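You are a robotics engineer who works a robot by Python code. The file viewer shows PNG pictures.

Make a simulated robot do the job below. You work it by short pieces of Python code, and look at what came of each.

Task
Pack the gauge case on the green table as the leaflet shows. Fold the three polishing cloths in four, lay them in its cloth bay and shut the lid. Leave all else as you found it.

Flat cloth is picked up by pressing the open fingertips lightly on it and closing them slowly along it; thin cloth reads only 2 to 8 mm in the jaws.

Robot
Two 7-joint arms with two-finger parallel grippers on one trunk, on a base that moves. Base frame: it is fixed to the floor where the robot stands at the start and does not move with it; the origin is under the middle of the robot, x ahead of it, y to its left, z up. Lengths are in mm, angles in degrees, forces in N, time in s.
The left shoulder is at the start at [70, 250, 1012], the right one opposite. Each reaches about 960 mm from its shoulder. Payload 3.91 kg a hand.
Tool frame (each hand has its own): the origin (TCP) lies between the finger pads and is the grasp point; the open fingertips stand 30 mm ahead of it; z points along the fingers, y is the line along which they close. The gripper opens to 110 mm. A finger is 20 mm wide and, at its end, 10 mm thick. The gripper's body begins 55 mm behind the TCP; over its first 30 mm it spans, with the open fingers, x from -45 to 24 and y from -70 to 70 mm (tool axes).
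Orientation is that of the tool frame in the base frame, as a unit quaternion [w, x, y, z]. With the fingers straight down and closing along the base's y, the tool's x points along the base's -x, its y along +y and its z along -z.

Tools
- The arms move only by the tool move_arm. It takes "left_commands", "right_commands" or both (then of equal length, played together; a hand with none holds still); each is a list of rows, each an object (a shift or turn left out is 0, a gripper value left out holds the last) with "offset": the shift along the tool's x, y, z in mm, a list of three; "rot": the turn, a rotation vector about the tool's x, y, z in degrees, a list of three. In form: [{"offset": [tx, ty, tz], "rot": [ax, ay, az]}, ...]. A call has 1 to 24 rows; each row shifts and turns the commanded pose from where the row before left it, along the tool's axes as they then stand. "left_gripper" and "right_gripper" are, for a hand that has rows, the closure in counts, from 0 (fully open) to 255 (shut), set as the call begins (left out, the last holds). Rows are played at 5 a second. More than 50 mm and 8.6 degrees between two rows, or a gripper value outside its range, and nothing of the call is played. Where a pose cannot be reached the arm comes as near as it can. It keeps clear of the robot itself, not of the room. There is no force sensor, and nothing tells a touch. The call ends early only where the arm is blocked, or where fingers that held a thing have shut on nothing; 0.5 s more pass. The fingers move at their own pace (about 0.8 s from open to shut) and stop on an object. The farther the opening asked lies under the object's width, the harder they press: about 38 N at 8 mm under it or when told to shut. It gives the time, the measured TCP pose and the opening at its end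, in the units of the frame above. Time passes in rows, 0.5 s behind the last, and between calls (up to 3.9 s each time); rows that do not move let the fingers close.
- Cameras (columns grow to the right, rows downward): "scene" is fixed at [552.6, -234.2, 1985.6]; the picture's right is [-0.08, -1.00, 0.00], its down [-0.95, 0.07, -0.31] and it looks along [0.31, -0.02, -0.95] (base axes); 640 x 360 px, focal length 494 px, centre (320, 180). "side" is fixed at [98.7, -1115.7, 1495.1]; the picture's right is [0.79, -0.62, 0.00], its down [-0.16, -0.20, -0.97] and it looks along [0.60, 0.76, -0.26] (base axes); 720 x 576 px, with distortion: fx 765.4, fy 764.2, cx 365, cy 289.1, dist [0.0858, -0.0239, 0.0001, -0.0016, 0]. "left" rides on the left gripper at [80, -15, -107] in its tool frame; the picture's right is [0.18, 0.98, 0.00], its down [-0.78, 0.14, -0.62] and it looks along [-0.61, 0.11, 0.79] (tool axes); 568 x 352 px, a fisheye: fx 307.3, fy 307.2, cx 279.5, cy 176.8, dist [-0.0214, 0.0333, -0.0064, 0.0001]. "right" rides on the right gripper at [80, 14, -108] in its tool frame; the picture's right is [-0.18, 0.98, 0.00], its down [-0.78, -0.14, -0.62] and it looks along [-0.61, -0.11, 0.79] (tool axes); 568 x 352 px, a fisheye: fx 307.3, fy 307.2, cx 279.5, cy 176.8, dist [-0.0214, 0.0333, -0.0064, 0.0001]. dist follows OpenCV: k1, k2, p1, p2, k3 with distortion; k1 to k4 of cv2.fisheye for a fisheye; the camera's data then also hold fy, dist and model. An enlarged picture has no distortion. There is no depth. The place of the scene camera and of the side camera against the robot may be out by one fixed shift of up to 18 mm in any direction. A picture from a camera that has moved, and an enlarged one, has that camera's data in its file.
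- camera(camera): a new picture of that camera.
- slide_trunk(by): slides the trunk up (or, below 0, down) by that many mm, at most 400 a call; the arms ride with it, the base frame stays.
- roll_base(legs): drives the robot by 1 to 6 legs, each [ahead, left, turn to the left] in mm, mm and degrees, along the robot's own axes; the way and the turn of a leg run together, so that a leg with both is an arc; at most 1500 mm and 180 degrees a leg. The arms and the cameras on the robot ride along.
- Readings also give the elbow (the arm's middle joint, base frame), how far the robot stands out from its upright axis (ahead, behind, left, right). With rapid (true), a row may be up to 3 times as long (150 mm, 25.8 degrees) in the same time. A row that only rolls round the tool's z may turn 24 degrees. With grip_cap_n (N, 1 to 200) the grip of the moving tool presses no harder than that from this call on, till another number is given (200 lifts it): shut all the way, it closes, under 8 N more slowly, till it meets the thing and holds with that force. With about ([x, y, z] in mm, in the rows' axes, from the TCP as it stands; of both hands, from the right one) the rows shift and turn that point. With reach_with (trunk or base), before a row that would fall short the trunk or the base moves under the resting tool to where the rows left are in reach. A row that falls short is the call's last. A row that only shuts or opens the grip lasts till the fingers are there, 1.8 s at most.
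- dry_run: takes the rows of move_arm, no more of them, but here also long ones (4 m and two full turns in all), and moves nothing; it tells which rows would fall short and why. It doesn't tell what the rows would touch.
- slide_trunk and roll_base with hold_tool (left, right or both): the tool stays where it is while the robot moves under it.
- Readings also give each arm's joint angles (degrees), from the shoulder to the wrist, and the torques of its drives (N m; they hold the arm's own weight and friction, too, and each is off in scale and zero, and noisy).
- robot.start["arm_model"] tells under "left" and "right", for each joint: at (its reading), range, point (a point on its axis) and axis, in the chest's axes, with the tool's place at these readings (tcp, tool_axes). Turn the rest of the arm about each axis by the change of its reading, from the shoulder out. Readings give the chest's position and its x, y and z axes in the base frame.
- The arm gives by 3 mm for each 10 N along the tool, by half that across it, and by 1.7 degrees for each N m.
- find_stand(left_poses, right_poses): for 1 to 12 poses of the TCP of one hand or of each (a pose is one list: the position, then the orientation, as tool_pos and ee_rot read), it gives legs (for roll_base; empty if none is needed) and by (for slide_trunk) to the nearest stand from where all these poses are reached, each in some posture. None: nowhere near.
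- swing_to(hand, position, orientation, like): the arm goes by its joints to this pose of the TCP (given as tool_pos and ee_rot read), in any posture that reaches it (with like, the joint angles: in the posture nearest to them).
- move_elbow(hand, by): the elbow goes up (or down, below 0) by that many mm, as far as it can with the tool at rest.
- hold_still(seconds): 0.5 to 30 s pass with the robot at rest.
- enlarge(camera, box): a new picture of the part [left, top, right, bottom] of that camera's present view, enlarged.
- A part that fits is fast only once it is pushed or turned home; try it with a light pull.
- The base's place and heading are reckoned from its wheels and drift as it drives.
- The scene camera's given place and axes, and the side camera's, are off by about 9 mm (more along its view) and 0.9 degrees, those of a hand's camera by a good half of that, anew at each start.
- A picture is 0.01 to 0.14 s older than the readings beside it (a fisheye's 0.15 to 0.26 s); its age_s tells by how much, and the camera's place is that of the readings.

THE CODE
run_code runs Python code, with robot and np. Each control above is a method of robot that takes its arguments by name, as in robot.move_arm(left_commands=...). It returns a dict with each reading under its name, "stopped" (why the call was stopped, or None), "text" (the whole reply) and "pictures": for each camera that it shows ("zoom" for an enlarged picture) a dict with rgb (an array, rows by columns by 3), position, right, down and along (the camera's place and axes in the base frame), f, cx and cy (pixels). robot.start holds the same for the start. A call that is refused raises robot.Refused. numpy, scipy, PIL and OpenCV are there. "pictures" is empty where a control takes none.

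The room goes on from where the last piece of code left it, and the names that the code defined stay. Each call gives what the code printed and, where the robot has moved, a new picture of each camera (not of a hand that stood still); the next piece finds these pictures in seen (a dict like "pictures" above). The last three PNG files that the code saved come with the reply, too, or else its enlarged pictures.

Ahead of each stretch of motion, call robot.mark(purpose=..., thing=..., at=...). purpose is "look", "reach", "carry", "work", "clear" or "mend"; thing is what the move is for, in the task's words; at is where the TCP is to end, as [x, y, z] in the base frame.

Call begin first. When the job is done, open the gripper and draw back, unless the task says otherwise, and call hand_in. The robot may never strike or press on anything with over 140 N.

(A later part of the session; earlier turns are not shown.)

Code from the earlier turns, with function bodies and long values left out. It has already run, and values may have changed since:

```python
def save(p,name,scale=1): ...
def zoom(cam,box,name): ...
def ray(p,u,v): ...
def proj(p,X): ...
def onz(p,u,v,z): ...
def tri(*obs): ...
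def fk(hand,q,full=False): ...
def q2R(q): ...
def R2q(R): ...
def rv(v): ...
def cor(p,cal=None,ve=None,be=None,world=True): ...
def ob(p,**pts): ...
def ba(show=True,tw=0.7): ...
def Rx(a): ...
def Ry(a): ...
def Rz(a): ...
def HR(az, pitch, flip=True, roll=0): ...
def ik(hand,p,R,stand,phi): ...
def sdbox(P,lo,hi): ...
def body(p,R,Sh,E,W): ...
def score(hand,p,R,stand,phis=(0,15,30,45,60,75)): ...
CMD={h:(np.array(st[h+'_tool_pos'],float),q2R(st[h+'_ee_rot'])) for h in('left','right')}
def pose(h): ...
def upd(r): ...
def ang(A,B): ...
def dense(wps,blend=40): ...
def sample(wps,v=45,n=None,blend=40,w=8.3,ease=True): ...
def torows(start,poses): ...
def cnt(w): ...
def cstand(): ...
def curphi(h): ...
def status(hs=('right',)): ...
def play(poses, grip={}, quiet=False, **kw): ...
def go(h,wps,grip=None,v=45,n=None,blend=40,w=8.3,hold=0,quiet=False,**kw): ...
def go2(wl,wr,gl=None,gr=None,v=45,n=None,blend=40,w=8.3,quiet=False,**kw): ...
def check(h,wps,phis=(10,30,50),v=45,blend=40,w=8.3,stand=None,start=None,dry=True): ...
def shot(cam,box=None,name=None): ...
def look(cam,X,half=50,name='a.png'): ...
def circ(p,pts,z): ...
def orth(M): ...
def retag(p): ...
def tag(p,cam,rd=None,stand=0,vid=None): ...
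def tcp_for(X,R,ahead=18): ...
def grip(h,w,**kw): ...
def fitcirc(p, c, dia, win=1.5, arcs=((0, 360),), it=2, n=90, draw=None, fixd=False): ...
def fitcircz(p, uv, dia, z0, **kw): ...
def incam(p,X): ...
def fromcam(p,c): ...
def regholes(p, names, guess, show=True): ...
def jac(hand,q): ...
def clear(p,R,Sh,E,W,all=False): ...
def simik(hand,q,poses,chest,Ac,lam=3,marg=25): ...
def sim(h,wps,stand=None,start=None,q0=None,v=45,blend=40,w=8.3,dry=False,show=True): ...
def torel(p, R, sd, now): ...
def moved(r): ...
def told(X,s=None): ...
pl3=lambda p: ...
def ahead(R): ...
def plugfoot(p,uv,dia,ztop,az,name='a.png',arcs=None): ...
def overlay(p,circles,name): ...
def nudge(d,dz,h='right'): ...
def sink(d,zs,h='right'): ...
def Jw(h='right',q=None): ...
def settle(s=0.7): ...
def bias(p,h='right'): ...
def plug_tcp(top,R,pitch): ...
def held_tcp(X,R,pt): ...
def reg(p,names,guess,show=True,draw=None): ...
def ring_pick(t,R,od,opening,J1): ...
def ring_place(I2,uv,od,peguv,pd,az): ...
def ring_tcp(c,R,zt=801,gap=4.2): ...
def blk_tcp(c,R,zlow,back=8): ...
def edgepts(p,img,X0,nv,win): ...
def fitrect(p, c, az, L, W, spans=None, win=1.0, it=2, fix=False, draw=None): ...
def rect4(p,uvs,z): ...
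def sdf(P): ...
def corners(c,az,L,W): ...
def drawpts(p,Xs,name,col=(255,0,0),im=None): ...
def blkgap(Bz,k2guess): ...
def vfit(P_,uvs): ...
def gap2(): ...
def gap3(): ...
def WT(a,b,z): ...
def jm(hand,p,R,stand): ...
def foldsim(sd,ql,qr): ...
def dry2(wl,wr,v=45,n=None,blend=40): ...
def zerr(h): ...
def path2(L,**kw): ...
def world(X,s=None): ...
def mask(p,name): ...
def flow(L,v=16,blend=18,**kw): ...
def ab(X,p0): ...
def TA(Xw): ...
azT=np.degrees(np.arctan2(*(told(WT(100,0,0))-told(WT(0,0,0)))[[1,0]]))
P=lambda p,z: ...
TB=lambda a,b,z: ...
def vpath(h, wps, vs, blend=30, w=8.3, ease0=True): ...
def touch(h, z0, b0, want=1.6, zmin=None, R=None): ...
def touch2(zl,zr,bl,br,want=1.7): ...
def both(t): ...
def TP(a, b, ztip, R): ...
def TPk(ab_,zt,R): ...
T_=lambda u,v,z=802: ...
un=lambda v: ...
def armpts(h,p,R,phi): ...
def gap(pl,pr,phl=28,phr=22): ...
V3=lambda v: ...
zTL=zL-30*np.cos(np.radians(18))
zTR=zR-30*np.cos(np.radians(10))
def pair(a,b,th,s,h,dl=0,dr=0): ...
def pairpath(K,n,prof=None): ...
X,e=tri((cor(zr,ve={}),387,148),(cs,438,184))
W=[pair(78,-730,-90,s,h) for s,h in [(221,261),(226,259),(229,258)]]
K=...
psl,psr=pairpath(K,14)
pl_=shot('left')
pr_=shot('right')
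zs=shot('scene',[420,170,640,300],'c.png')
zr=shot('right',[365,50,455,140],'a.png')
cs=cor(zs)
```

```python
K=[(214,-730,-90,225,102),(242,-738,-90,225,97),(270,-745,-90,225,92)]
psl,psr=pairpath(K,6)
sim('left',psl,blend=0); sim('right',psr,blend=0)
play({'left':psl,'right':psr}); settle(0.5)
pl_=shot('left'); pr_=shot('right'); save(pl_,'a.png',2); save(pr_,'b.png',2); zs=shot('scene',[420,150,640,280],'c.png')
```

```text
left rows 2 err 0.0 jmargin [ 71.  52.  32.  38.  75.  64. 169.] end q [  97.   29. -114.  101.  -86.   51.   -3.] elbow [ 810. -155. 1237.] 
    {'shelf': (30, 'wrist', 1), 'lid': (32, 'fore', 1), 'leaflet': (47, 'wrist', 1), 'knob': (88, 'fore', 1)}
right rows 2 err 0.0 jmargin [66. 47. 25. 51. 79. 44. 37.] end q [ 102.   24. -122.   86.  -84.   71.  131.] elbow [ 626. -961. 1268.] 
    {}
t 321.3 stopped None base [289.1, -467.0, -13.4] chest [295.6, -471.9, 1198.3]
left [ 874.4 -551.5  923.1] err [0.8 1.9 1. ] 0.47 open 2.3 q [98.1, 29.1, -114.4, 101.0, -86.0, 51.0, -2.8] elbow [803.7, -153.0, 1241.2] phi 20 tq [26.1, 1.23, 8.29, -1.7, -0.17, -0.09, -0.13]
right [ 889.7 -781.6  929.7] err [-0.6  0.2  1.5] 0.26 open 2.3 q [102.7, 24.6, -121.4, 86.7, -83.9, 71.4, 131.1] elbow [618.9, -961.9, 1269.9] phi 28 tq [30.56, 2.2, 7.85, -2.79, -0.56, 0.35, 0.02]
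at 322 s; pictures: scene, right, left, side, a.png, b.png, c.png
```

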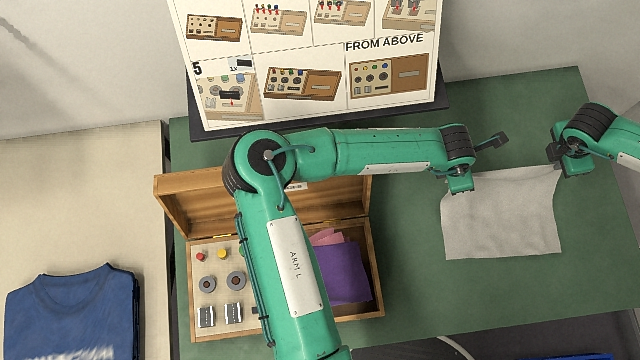

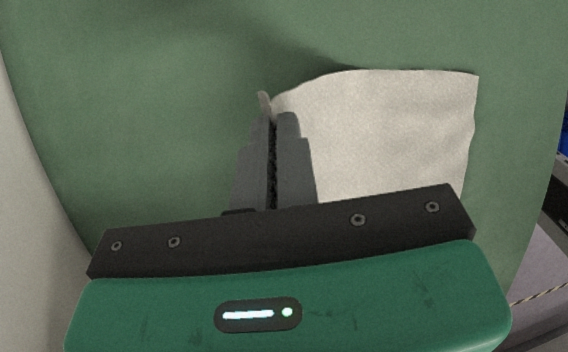

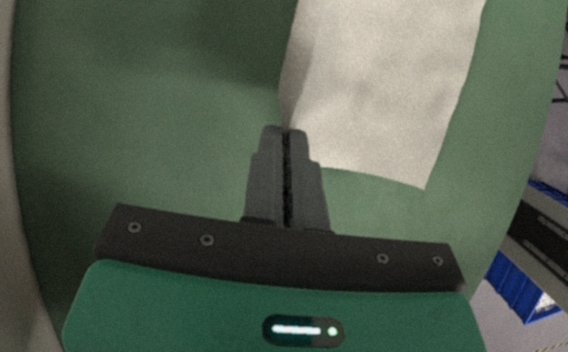

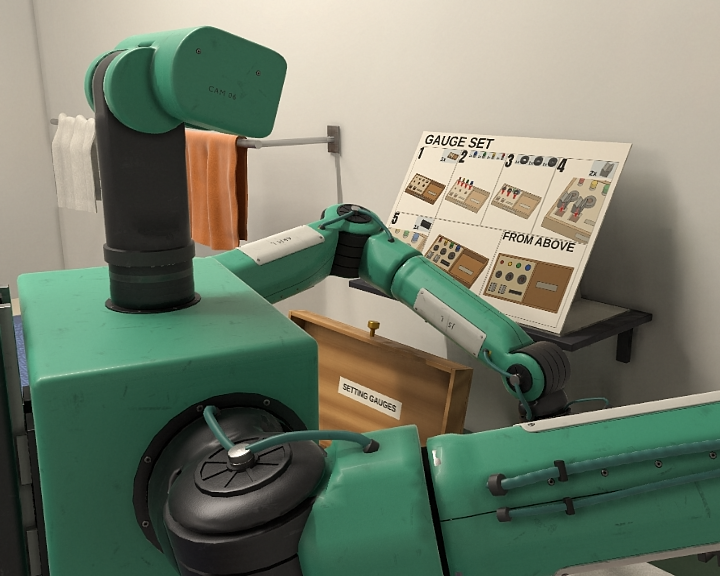

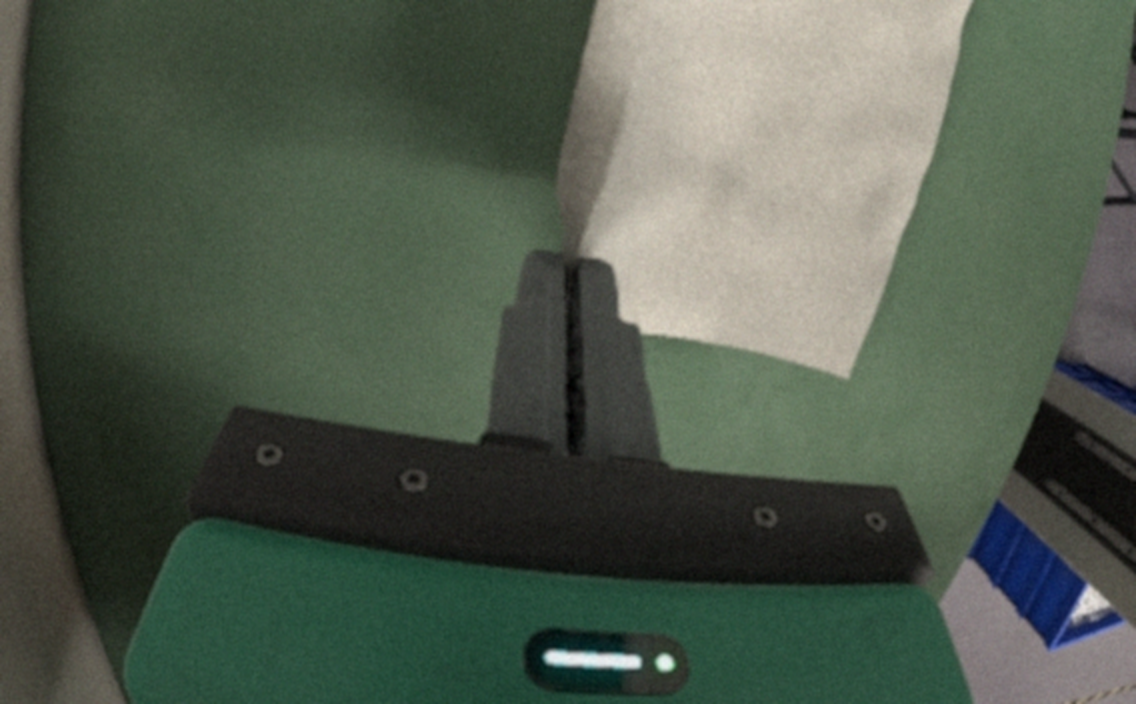

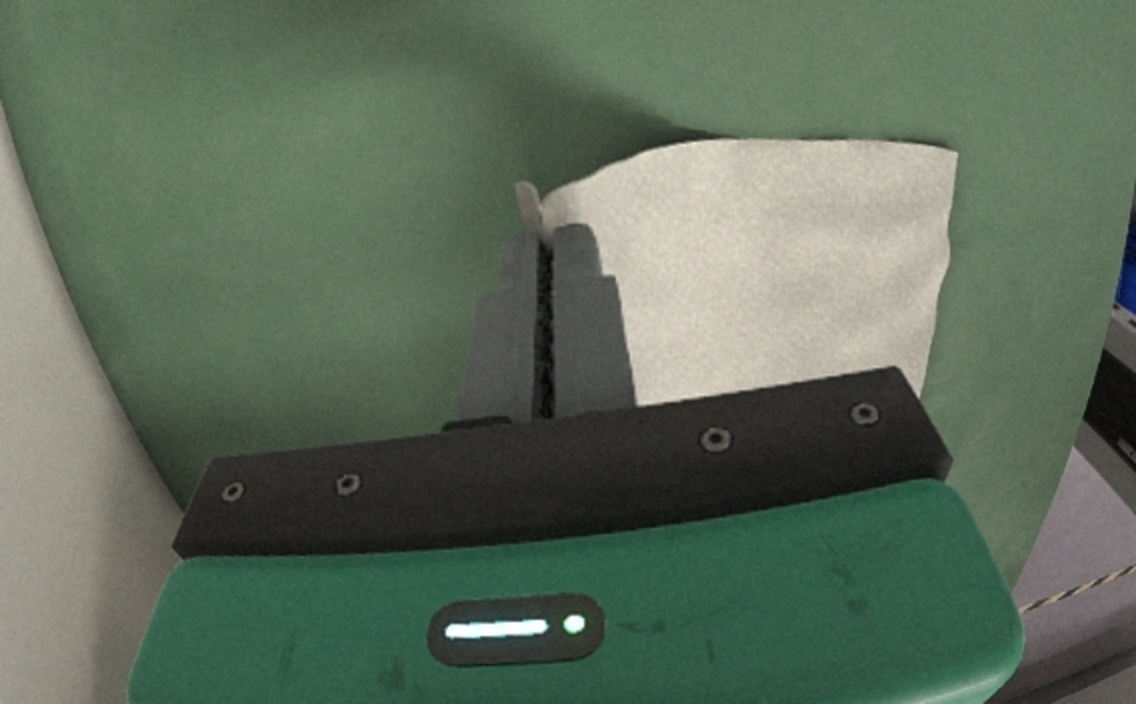

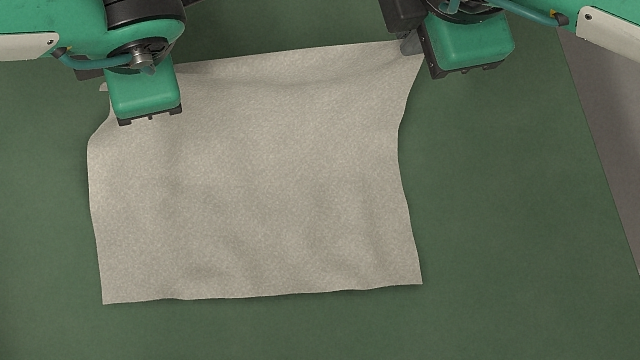

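```python
cs=cor(zs)
print('scene',[TA(onz(cs,u,v,802)) for u,v in [(103,304),(260,297),(422,284),(89,200),(402,180)]])
def TAt(X): return TA(world(X))
cLo=TAt(onz(pl3(pl_),849/2,378/2,798)-bias(pl_,'left')*[1,1,0]); cRo=TAt(onz(pl3(pr_),958/2,152/2,803)-bias(pr_,'right')*[1,1,0])
print('hand',cLo,cRo,np.linalg.norm(cLo-cRo))
print([TAt(onz(pl3(pl_),u/2,v/2,798)) for u,v in [(740,347),(645,335),(965,20)]],[TAt(onz(pl3(pr_),u/2,v/2,803)) for u,v in [(850,140),(730,139)]])
```

```text
scene [array([ 104.5, -586.7]), array([  92.6, -718.5]), array([  85.1, -856.2]), array([ 193.8, -593.6]), array([ 174.9, -864.6])]
hand [ 107.6 -588.6] [  83.4 -851.8] 264.3101965494331
[array([ 173.2, -593.7]), array([ 220.1, -592.1]), array([  87.6, -783.3])] [array([ 141.7, -860.8]), array([ 196.9, -866. ])]
at 322 s; pictures: none, as the robot has not moved
```

```python
K=[(270,-745,-90,225,92),(238,-738,-91.5,224,86),(205,-733,-93,224,77),(176,-731,-94,223,58),(155,-729,-94.8,223,33),(143,-728,-94.8,223,12)]
psl,psr=pairpath(K,12)
sim('left',psl,blend=0); sim('right',psr,blend=0)
robot.mark(purpose='work',thing='grey polishing cloth',at=[float(x) for x in psl[-1][0]])
play({'left':psl,'right':psr}); settle(0.5)
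pl_=shot('left'); pr_=shot('right'); save(pl_,'a.png',2); save(pr_,'b.png',2); zs=shot('scene',[420,170,640,300],'c.png')
```

```text
left rows 5 err 0.0 jmargin [ 72.  50.  26.  29.  56.  65. 155.] end q [  92.   27. -121.  115. -108.   45.   17.] elbow [ 815. -167. 1200.] 
    {'lid': (33, 'fore', 0), 'shelf': (51, 'wrist', 0), 'knob': (56, 'upper', 4), 'leaflet': (66, 'fore', 0), 'table': (82, 'grip', 4)}
right rows 5 err 0.0 jmargin [67. 49. 23. 34. 63. 44. 17.] end q [  95.   34. -123.  110. -101.   70.  155.] elbow [  587. -1015.  1219.] 
    {}
t 324.7 stopped None base [289.1, -467.0, -13.4] chest [294.9, -472.1, 1197.6]
left [ 756.5 -544.8  843. ] err [0.7 1.6 0.9] 0.2 open 2.3 q [92.0, 27.6, -120.6, 115.0, -107.8, 45.0, 16.3] elbow [809.0, -163.0, 1200.0] phi 20 tq [22.86, 1.64, 7.93, 0.08, -0.09, -0.19, -0.22]
right [ 753.5 -773.7  849.2] err [ 0.  -0.2  1. ] 0.35 open 2.3 q [95.8, 34.3, -122.7, 109.8, -101.1, 69.4, 155.0] elbow [580.0, -1015.0, 1222.0] phi 23 tq [25.91, 1.34, 8.42, 0.62, -0.14, 0.4, -0.08]
at 325 s; pictures: scene, right, left, side, a.png, b.png, c.png
```

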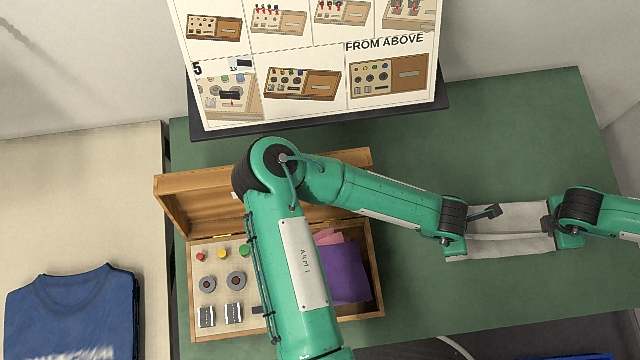

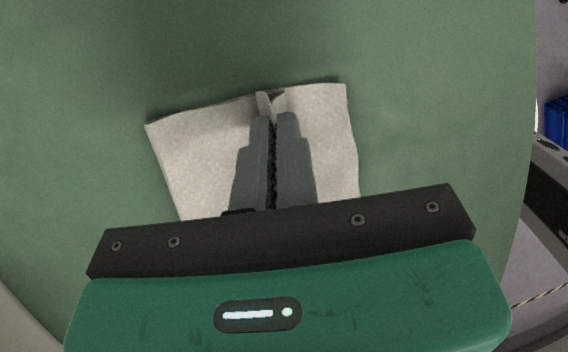

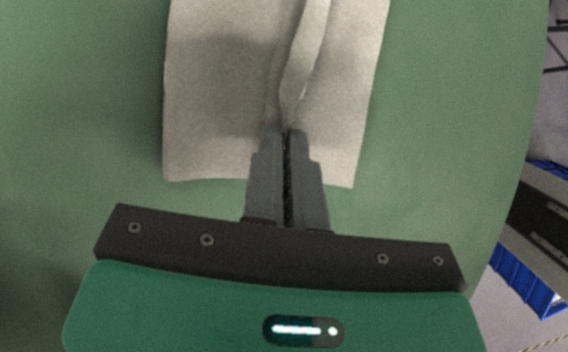

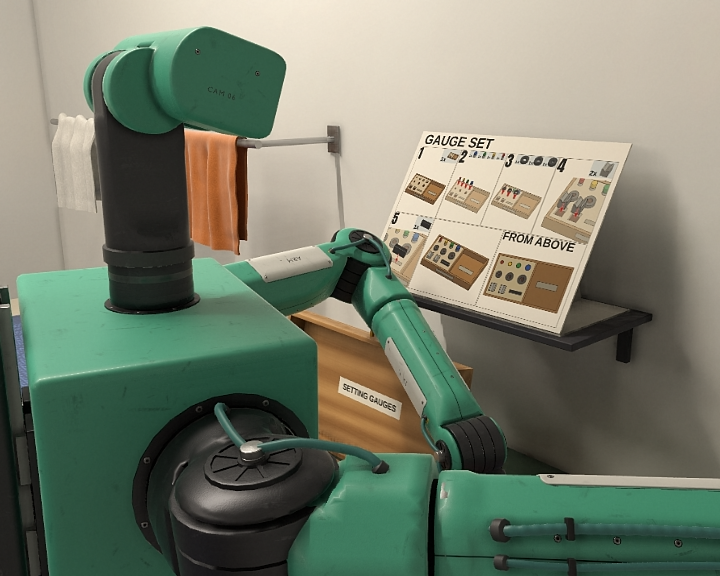

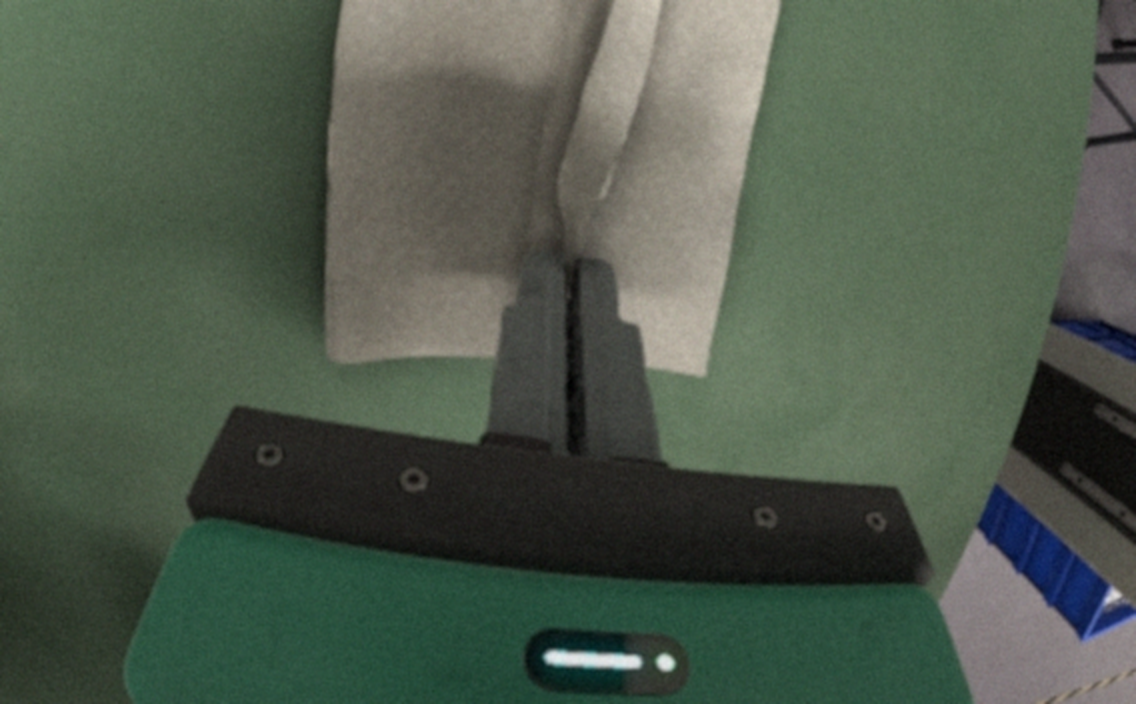

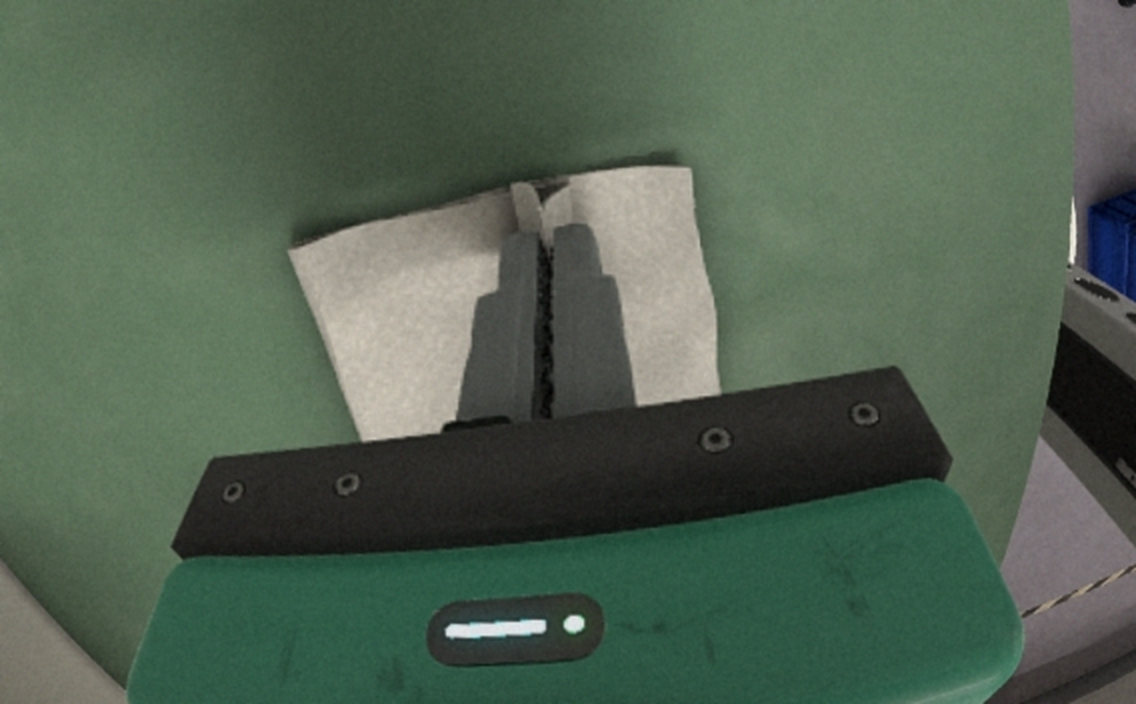

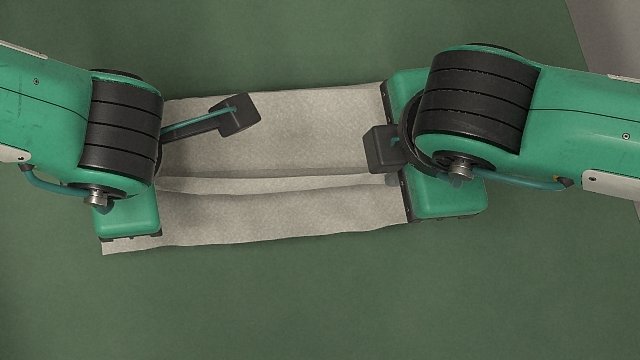

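```python
th=-94.8; dA=np.array([np.cos(np.radians(th+90)),np.sin(np.radians(th+90))]); dB=np.array([-dA[1],dA[0]])
tipL=np.array([143,-728])+dB*223/2; tipR=np.array([143,-728])-dB*223/2
def rel(pic,h,u,v,z):
    X=TAt(onz(pl3(pic),u,v,z)-bias(pic,h)*[1,1,0])-(tipL if h=='left' else tipR); return (round(float(X@dA),1),round(float(X@dB),1))
print('L low',rel(pl_,'left',706/2,376/2,798),'spine',rel(pl_,'left',330/2,360/2,808),'lowmid',rel(pl_,'left',778/2,2,798),'spmid',rel(pl_,'left',342/2,2,808))
print('R low',rel(pr_,'right',691/2,168/2,803),'spine',rel(pr_,'right',289/2,250/2,813))
zl=shot('left',[240,0,380,140],'a.png'); zr=shot('right',[230,70,320,160],'b.png')
```

```text
L low (-52.7, 25.7) spine (66.3, 34.8) lowmid (-50.2, -96.5) spmid (74.8, -70.2)
R low (-42.0, -16.1) spine (78.8, -16.4)
at 325 s; pictures: a.png, b.png
```

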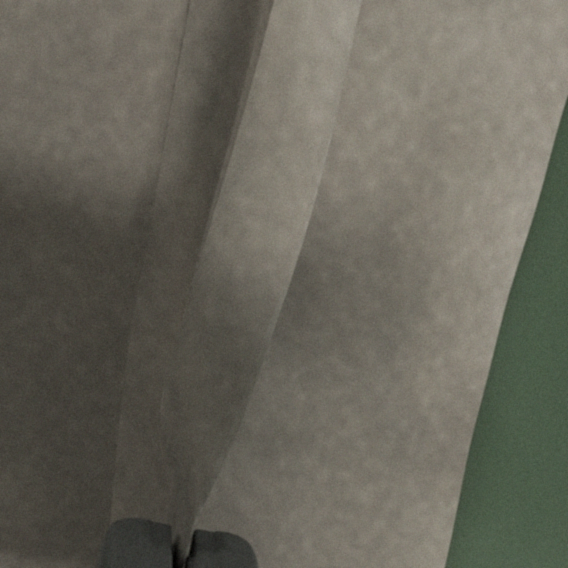

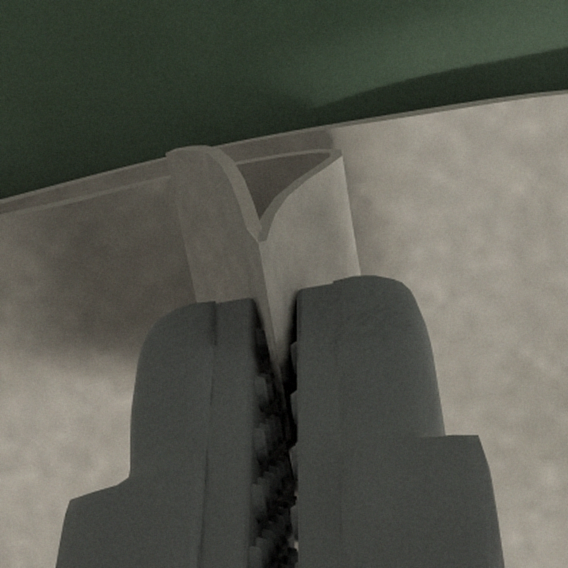

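```python
robot.mark(purpose='mend',thing='fold line of the grey cloth',at=[float(x) for x in pair(152,-728.5,-92.5,223,12)[0][0]])
Kb=[(143,-728,-94.8,223,12),(170,-730,-94,223,42),(208,-733,-93.5,223,60),(252,-736,-93,223,56)]
Kf=[(252,-736,-93,223,56),(224,-734,-93,223,66),(196,-732,-93,223,65),(173,-730,-92.8,223,51),(159,-729,-92.5,223,32),(152,-728.5,-92.5,223,12)]
a1,b1=pairpath(Kb,9); a2,b2=pairpath(Kf,11)
sim('left',a1+a2,blend=0); sim('right',b1+b2,blend=0)
```

```text
left rows 7 err 0.0 jmargin [ 73.  50.  26.  29.  56.  68. 153.] end q [  92.   27. -121.  114. -108.   44.   19.] elbow [ 814. -168. 1202.] 
    {'lid': (10, 'fore', 2), 'shelf': (52, 'fore', 2), 'knob': (58, 'upper', 6), 'leaflet': (65, 'fore', 2), 'table': (82, 'grip', 6)}
right rows 8 err 0.0 jmargin [72. 51. 26. 36. 63. 41. 20.] end q [  94.   34. -121.  107. -101.   70.  151.] elbow [  589. -1013.  1213.] 
    {}
at 325 s; pictures: none, as the robot has not moved
```

```python
def pair(a,b,th,s,h,dl=0,dr=0,pl=18):
    d=np.array([np.cos(np.radians(th)),np.sin(np.radians(th))]); c=np.array([a,b])
    Rl=HR(th+dl+azT,pl); Rr=HR(th+dr+azT,10)
    return (TPk(c-d*s/2,zTL+h,Rl),Rl),(TPk(c+d*s/2,zTR+h,Rr),Rr)
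for p_ in (10,6):
    Kb=[(143,-728,-94.8,223,12,0,0,18),(170,-730,-94,222,42,0,0,(18+p_)/2),(208,-733,-93.5,222,62,0,0,p_),(246,-736,-93,222,60,0,0,p_)]
    Kf=[k+(0,0,p_) for k in [(246,-736,-93,222,60),(221,-734,-93,222,67),(195,-732,-93,222,65),(173,-730,-92.8,222,51),(159,-729,-92.5,222,32),(152,-728.5,-92.5,222,12)]]
    a1,b1=pairpath(Kb,9); a2,b2=pairpath(Kf,11)
    sim('left',a1+a2,blend=0,v=15); print([gap(a,b,21,24) for a,b in list(zip(a1+a2,b1+b2))[::5]])
```

```text
left rows 18 err 0.0 jmargin [ 72.  45.  25.  30.  58.  60. 154.] end q [  94.   22. -122.  112. -102.   51.   18.] elbow [ 819. -202. 1214.] 
    {'lid': (33, 'fore', 7), 'shelf': (53, 'fore', 8), 'knob': (62, 'upper', 0), 'leaflet': (65, 'fore', 8)}
[(73, 'cam', 'wrist'), (55, 'cam', 'wrist'), (55, 'cam', 'wrist'), (55, 'cam', 'wrist')]
left rows 18 err 0.0 jmargin [ 71.  42.  25.  30.  59.  56. 155.] end q [  95.   19. -122.  110.  -99.   54.   17.] elbow [ 820. -219. 1220.] 
    {'lid': (38, 'fore', 0), 'shelf': (54, 'fore', 8), 'knob': (62, 'upper', 0), 'leaflet': (66, 'fore', 8)}
[(72, 'cam', 'wrist'), (47, 'cam', 'wrist'), (47, 'cam', 'wrist'), (47, 'cam', 'wrist')]
at 325 s; pictures: none, as the robot has not moved
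```

```python
p_=10
Kb=[(143,-728,-94.8,223,12,0,0,18),(170,-730,-94,223,42,0,0,14),(208,-733,-93.5,224,62,0,0,p_),(246,-736,-93,224,60,0,0,p_)]
Kf=[k+(0,0,p_) for k in [(246,-736,-93,224,60),(221,-734,-93,224,67),(195,-732,-93,224,65),(173,-730,-92.8,224,51),(159,-729,-92.5,224,32),(152,-728.5,-92.5,224,12)]]
a1,b1=pairpath(Kb,8); a2,b2=pairpath(Kf,11)
play({'left':a1+a2,'right':b1+b2}); settle(0.5)
pl_=shot('left'); pr_=shot('right'); save(pl_,'a.png',2); save(pr_,'b.png',2); zs=shot('scene',[420,170,640,300],'c.png')
```

```text
t 329.2 stopped None base [289.1, -467.0, -13.4] chest [295.0, -472.3, 1200.2]
left [ 761.2 -548.4  843.6] err [1.1 1.5 0.5] 0.31 open 2.3 q [94.5, 22.3, -122.2, 112.0, -102.2, 50.6, 18.2] elbow [814.2, -199.0, 1218.8] phi 23 tq [23.83, 1.82, 7.48, -0.45, -0.04, 0.03, -0.19]
right [ 765.9 -773.6  849.1] err [-0.9  0.2  0.9] 0.32 open 2.3 q [94.7, 33.8, -121.5, 107.6, -101.2, 69.6, 151.4] elbow [584.0, -1012.1, 1218.1] phi 22 tq [26.43, 1.2, 7.89, -0.29, -0.38, 0.46, 0.03]
at 330 s; pictures: scene, right, left, side, a.png, b.png, c.png
```

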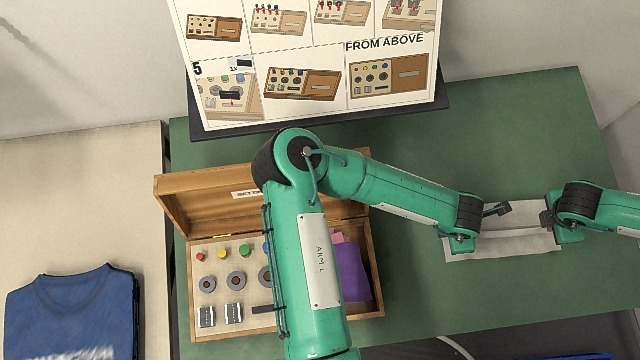

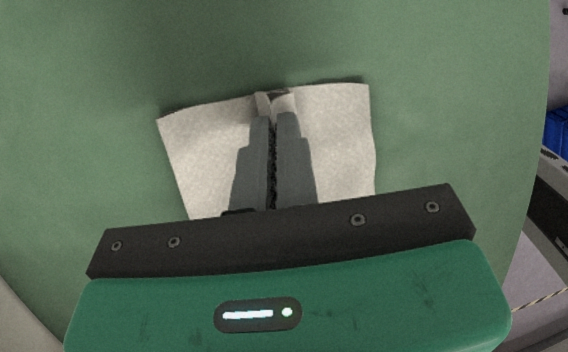

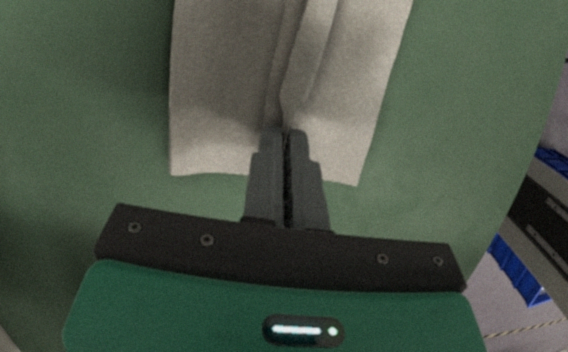

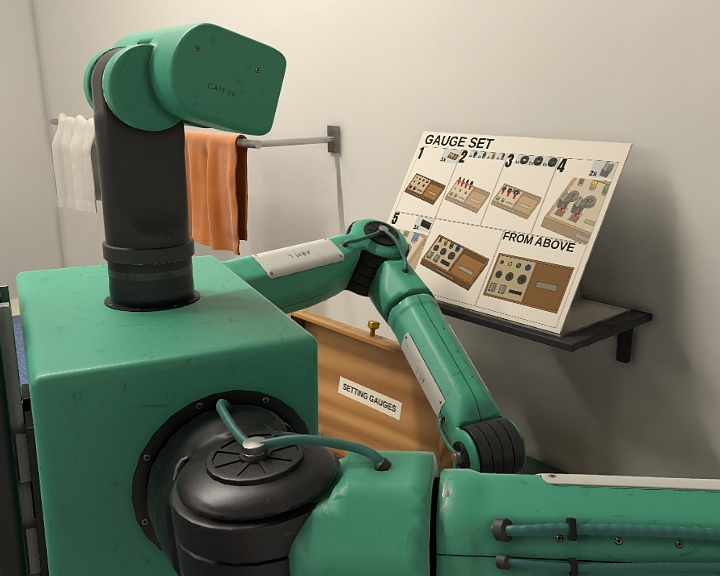

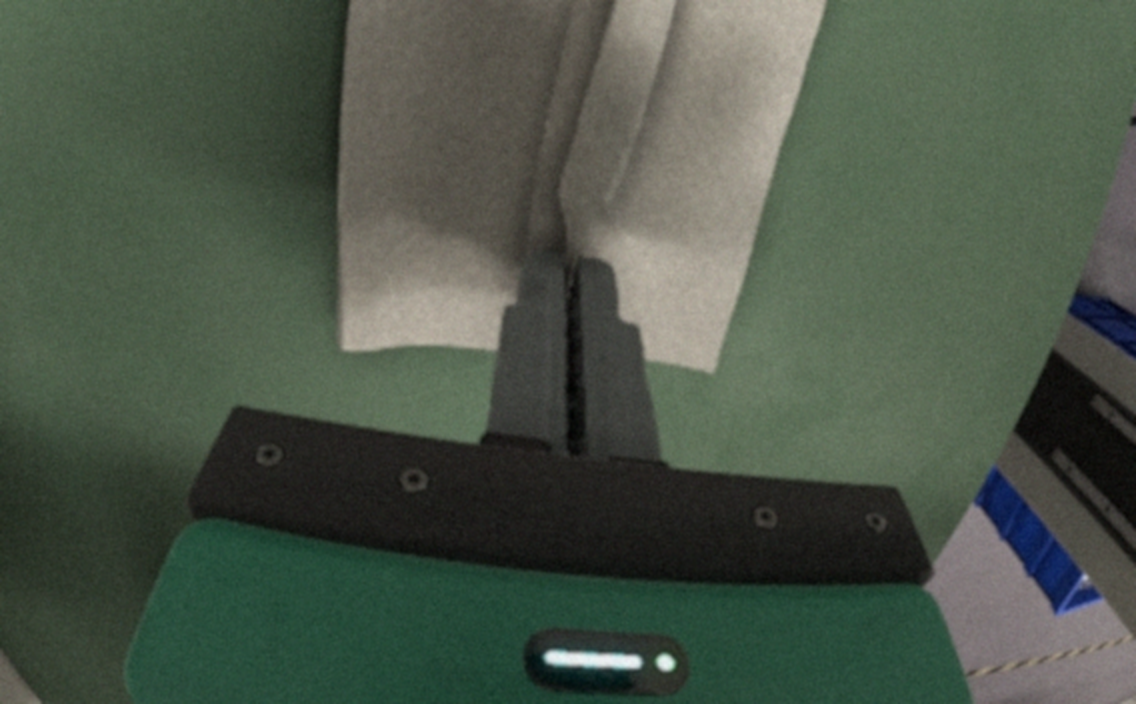

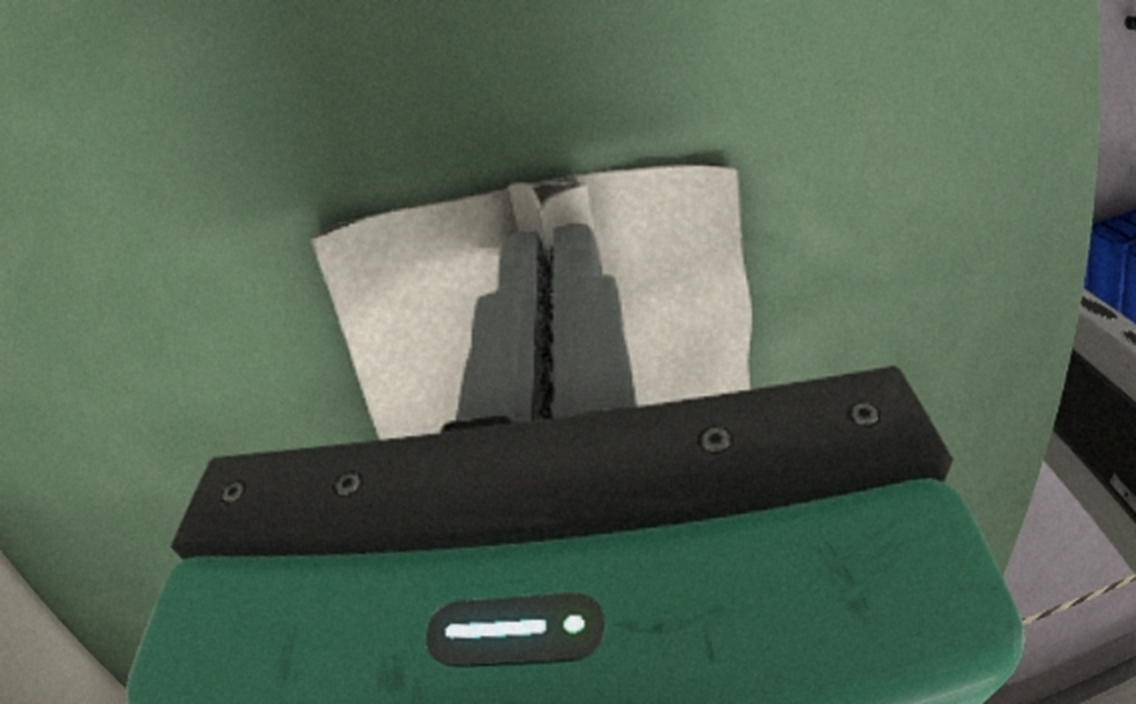

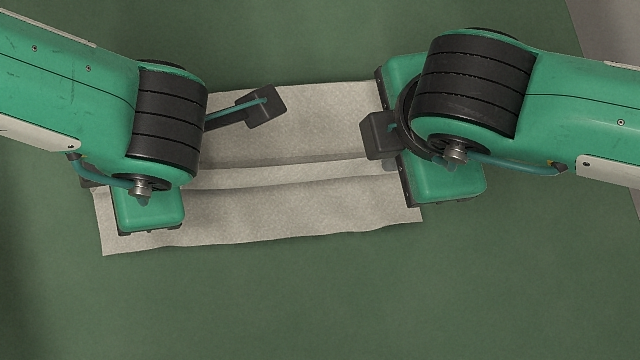

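```python
th=-92.5; dA=np.array([np.cos(np.radians(th+90)),np.sin(np.radians(th+90))]); dB=np.array([-dA[1],dA[0]])
tipL=np.array([152,-728.5])+dB*112; tipR=np.array([152,-728.5])-dB*112
print('L low',rel(pl_,'left',715/2,373/2,798),'spine',rel(pl_,'left',342/2,350/2,808),'lowmid',rel(pl_,'left',824/2,2,798),'spmid',rel(pl_,'left',347/2,2,808),'fold',rel(pl_,'left',675/2,2,802))
print('R low',rel(pr_,'right',737/2,169/2,803),'spine',rel(pr_,'right',312/2,239/2,813),'fold',rel(pr_,'right',586/2,186/2,806))
zl=shot('left',[240,0,380,140],'a.png'); zr=shot('right',[230,70,320,160],'b.png'); zr2=shot('right',[140,85,210,155],'c.png')
```

```text
L low (-56.8, 27.8) spine (63.8, 33.9) lowmid (-59.2, -95.5) spmid (70.2, -68.2) fold (-15.3, -81.8)
R low (-55.4, -14.0) spine (70.1, -17.9) fold (-11.3, -15.7)
at 330 s; pictures: a.png, b.png, c.png
```

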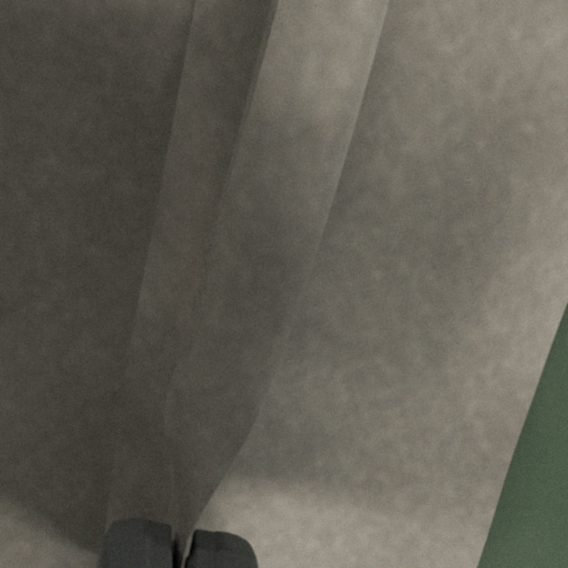

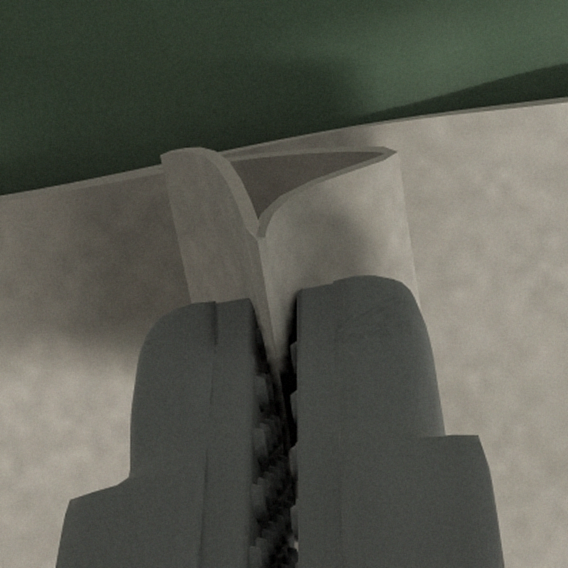

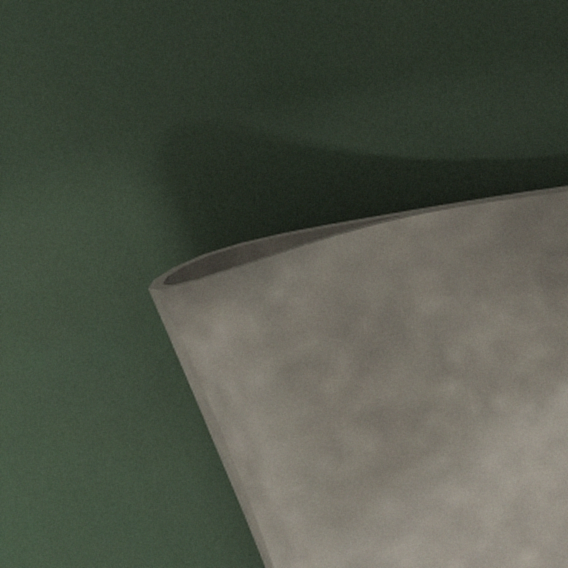

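```python
robot.mark(purpose='work',thing='grey polishing cloth',at=[float(x) for x in pair(128,-727.5,-92.5,224,9,0,0,10)[0][0]])
W=[pair(a,b,-92.5,224,h,0,0,10) for a,b,h in [(147,-728.3,13),(139,-728,13),(132,-727.7,11),(128,-727.5,9)]]
play({'left':[w[0] for w in W],'right':[w[1] for w in W]},quiet=True)
play({h:[CMD[h]] for h in('left','right')},{'left':62,'right':62}); settle(0.5)
pl_=shot('left'); pr_=shot('right'); save(pl_,'a.png',2); save(pr_,'b.png',2); zs=shot('scene',[420,170,640,300],'c.png')
```

```text
t 331.9 stopped None base [289.1, -467.0, -13.4] chest [294.8, -472.2, 1200.2]
left [ 736.4 -549.6  840.5] err [0.3 1.  0.4] 0.13 open 61.9 q [93.7, 21.5, -122.3, 114.8, -105.4, 51.4, 23.1] elbow [814.8, -204.9, 1215.1] phi 22 tq [23.56, 1.24, 7.89, -0.26, -0.06, -0.2, -0.09]
right [ 742.  -774.3  846.1] err [-0.8  0.2  0.9] 0.3 open 61.8 q [95.3, 34.9, -123.3, 111.6, -103.0, 69.3, 154.5] elbow [577.9, -1018.1, 1221.1] phi 23 tq [24.59, -0.24, 8.17, 0.72, -0.27, 0.19, -0.04]
at 332 s; pictures: scene, right, left, side, a.png, b.png, c.png
```

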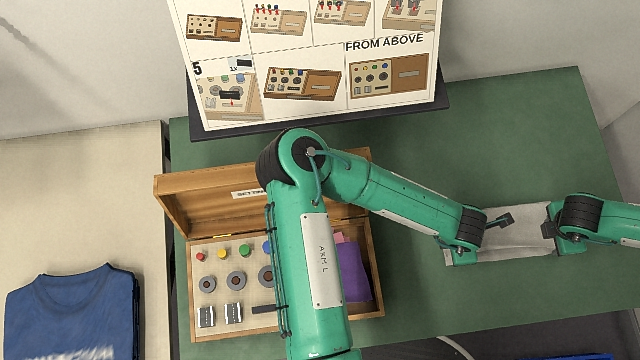

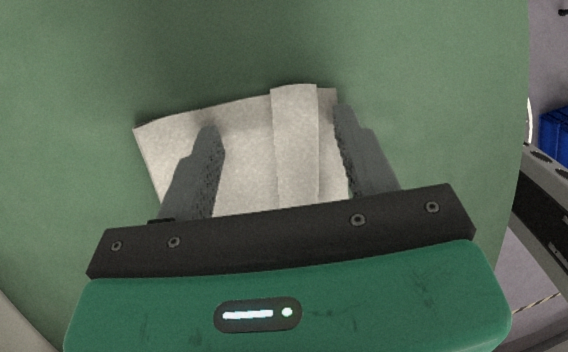

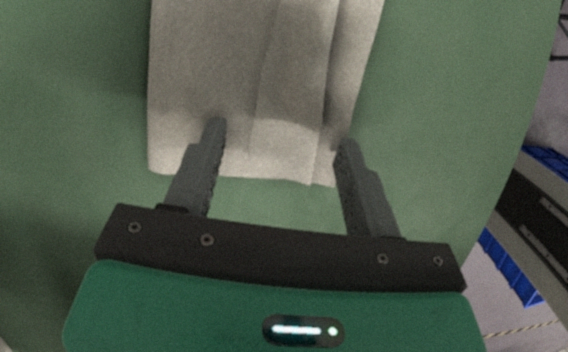

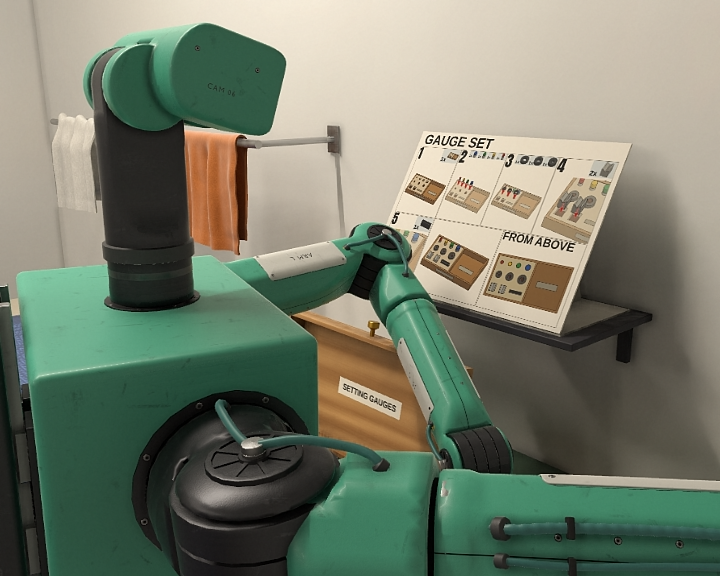

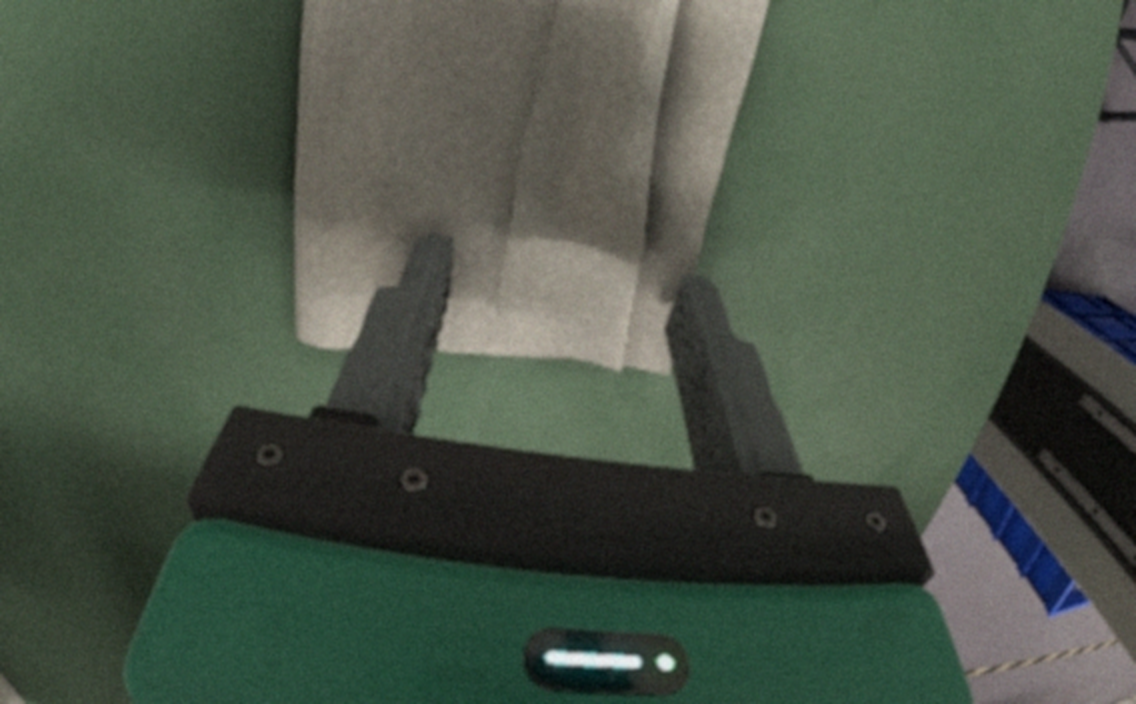

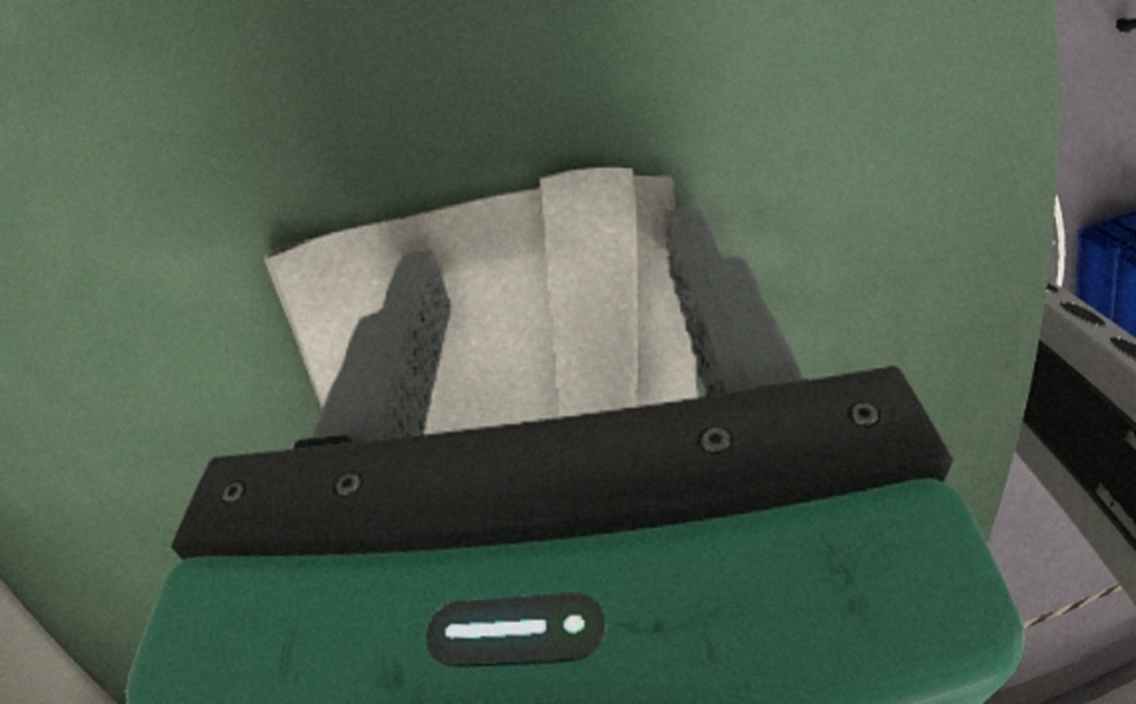

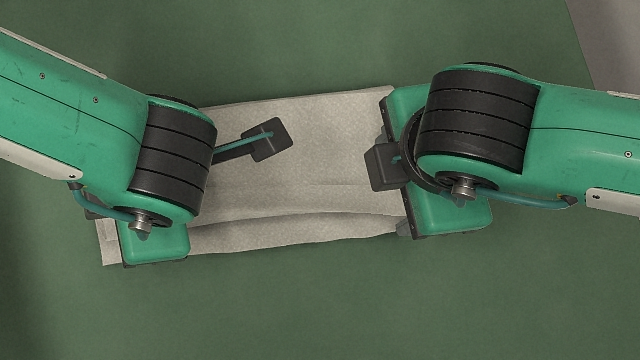

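```python
tipL=np.array([128,-727.5])+dB*112; tipR=np.array([128,-727.5])-dB*112
zl=shot('left',[225,85,345,205],'a.png'); zr=shot('right',[255,65,345,155],'b.png'); z2=shot('scene',[440,215,570,275],'c.png')
for h in (2,8): print('L E',[rel(pl_,'left',u/2,v/2,798+h) for u,v in [(500,310),(512,215),(530,100),(555,2)]],'F',[rel(pl_,'left',u/2,v/2,798+h) for u,v in [(622,370),(645,230),(678,2)]],'R E',[rel(pr_,'right',u/2,v/2,803+h) for u,v in [(541,178),(548,290),(558,410)]],'F',[rel(pr_,'right',u/2,v/2,803+h) for u,v in [(632,169),(638,290),(638,400)]])
print('low',rel(pl_,'left',702/2,250/2,798),rel(pr_,'right',672/2,177/2,803))
```

```text
L E [(16.6, 14.9), (17.5, -14.5), (17.9, -47.6), (16.1, -75.4)] F [(-24.1, 29.0), (-20.6, -16.8), (-15.8, -82.4)] R E [(0.4, -20.9), (4.6, 12.6), (9.1, 54.6)] F [(-24.8, -19.4), (-21.7, 16.9), (-17.2, 55.1)]
L E [(16.6, 12.3), (17.4, -16.1), (17.8, -48.0), (16.1, -74.8)] F [(-22.6, 25.8), (-19.3, -18.4), (-14.6, -81.6)] R E [(-0.2, -22.0), (3.8, 10.3), (8.3, 50.8)] F [(-24.4, -20.6), (-21.5, 14.4), (-17.2, 51.2)]
low (-39.4, -13.6) (-35.8, -15.1)
at 332 s; pictures: a.png, b.png, c.png
```

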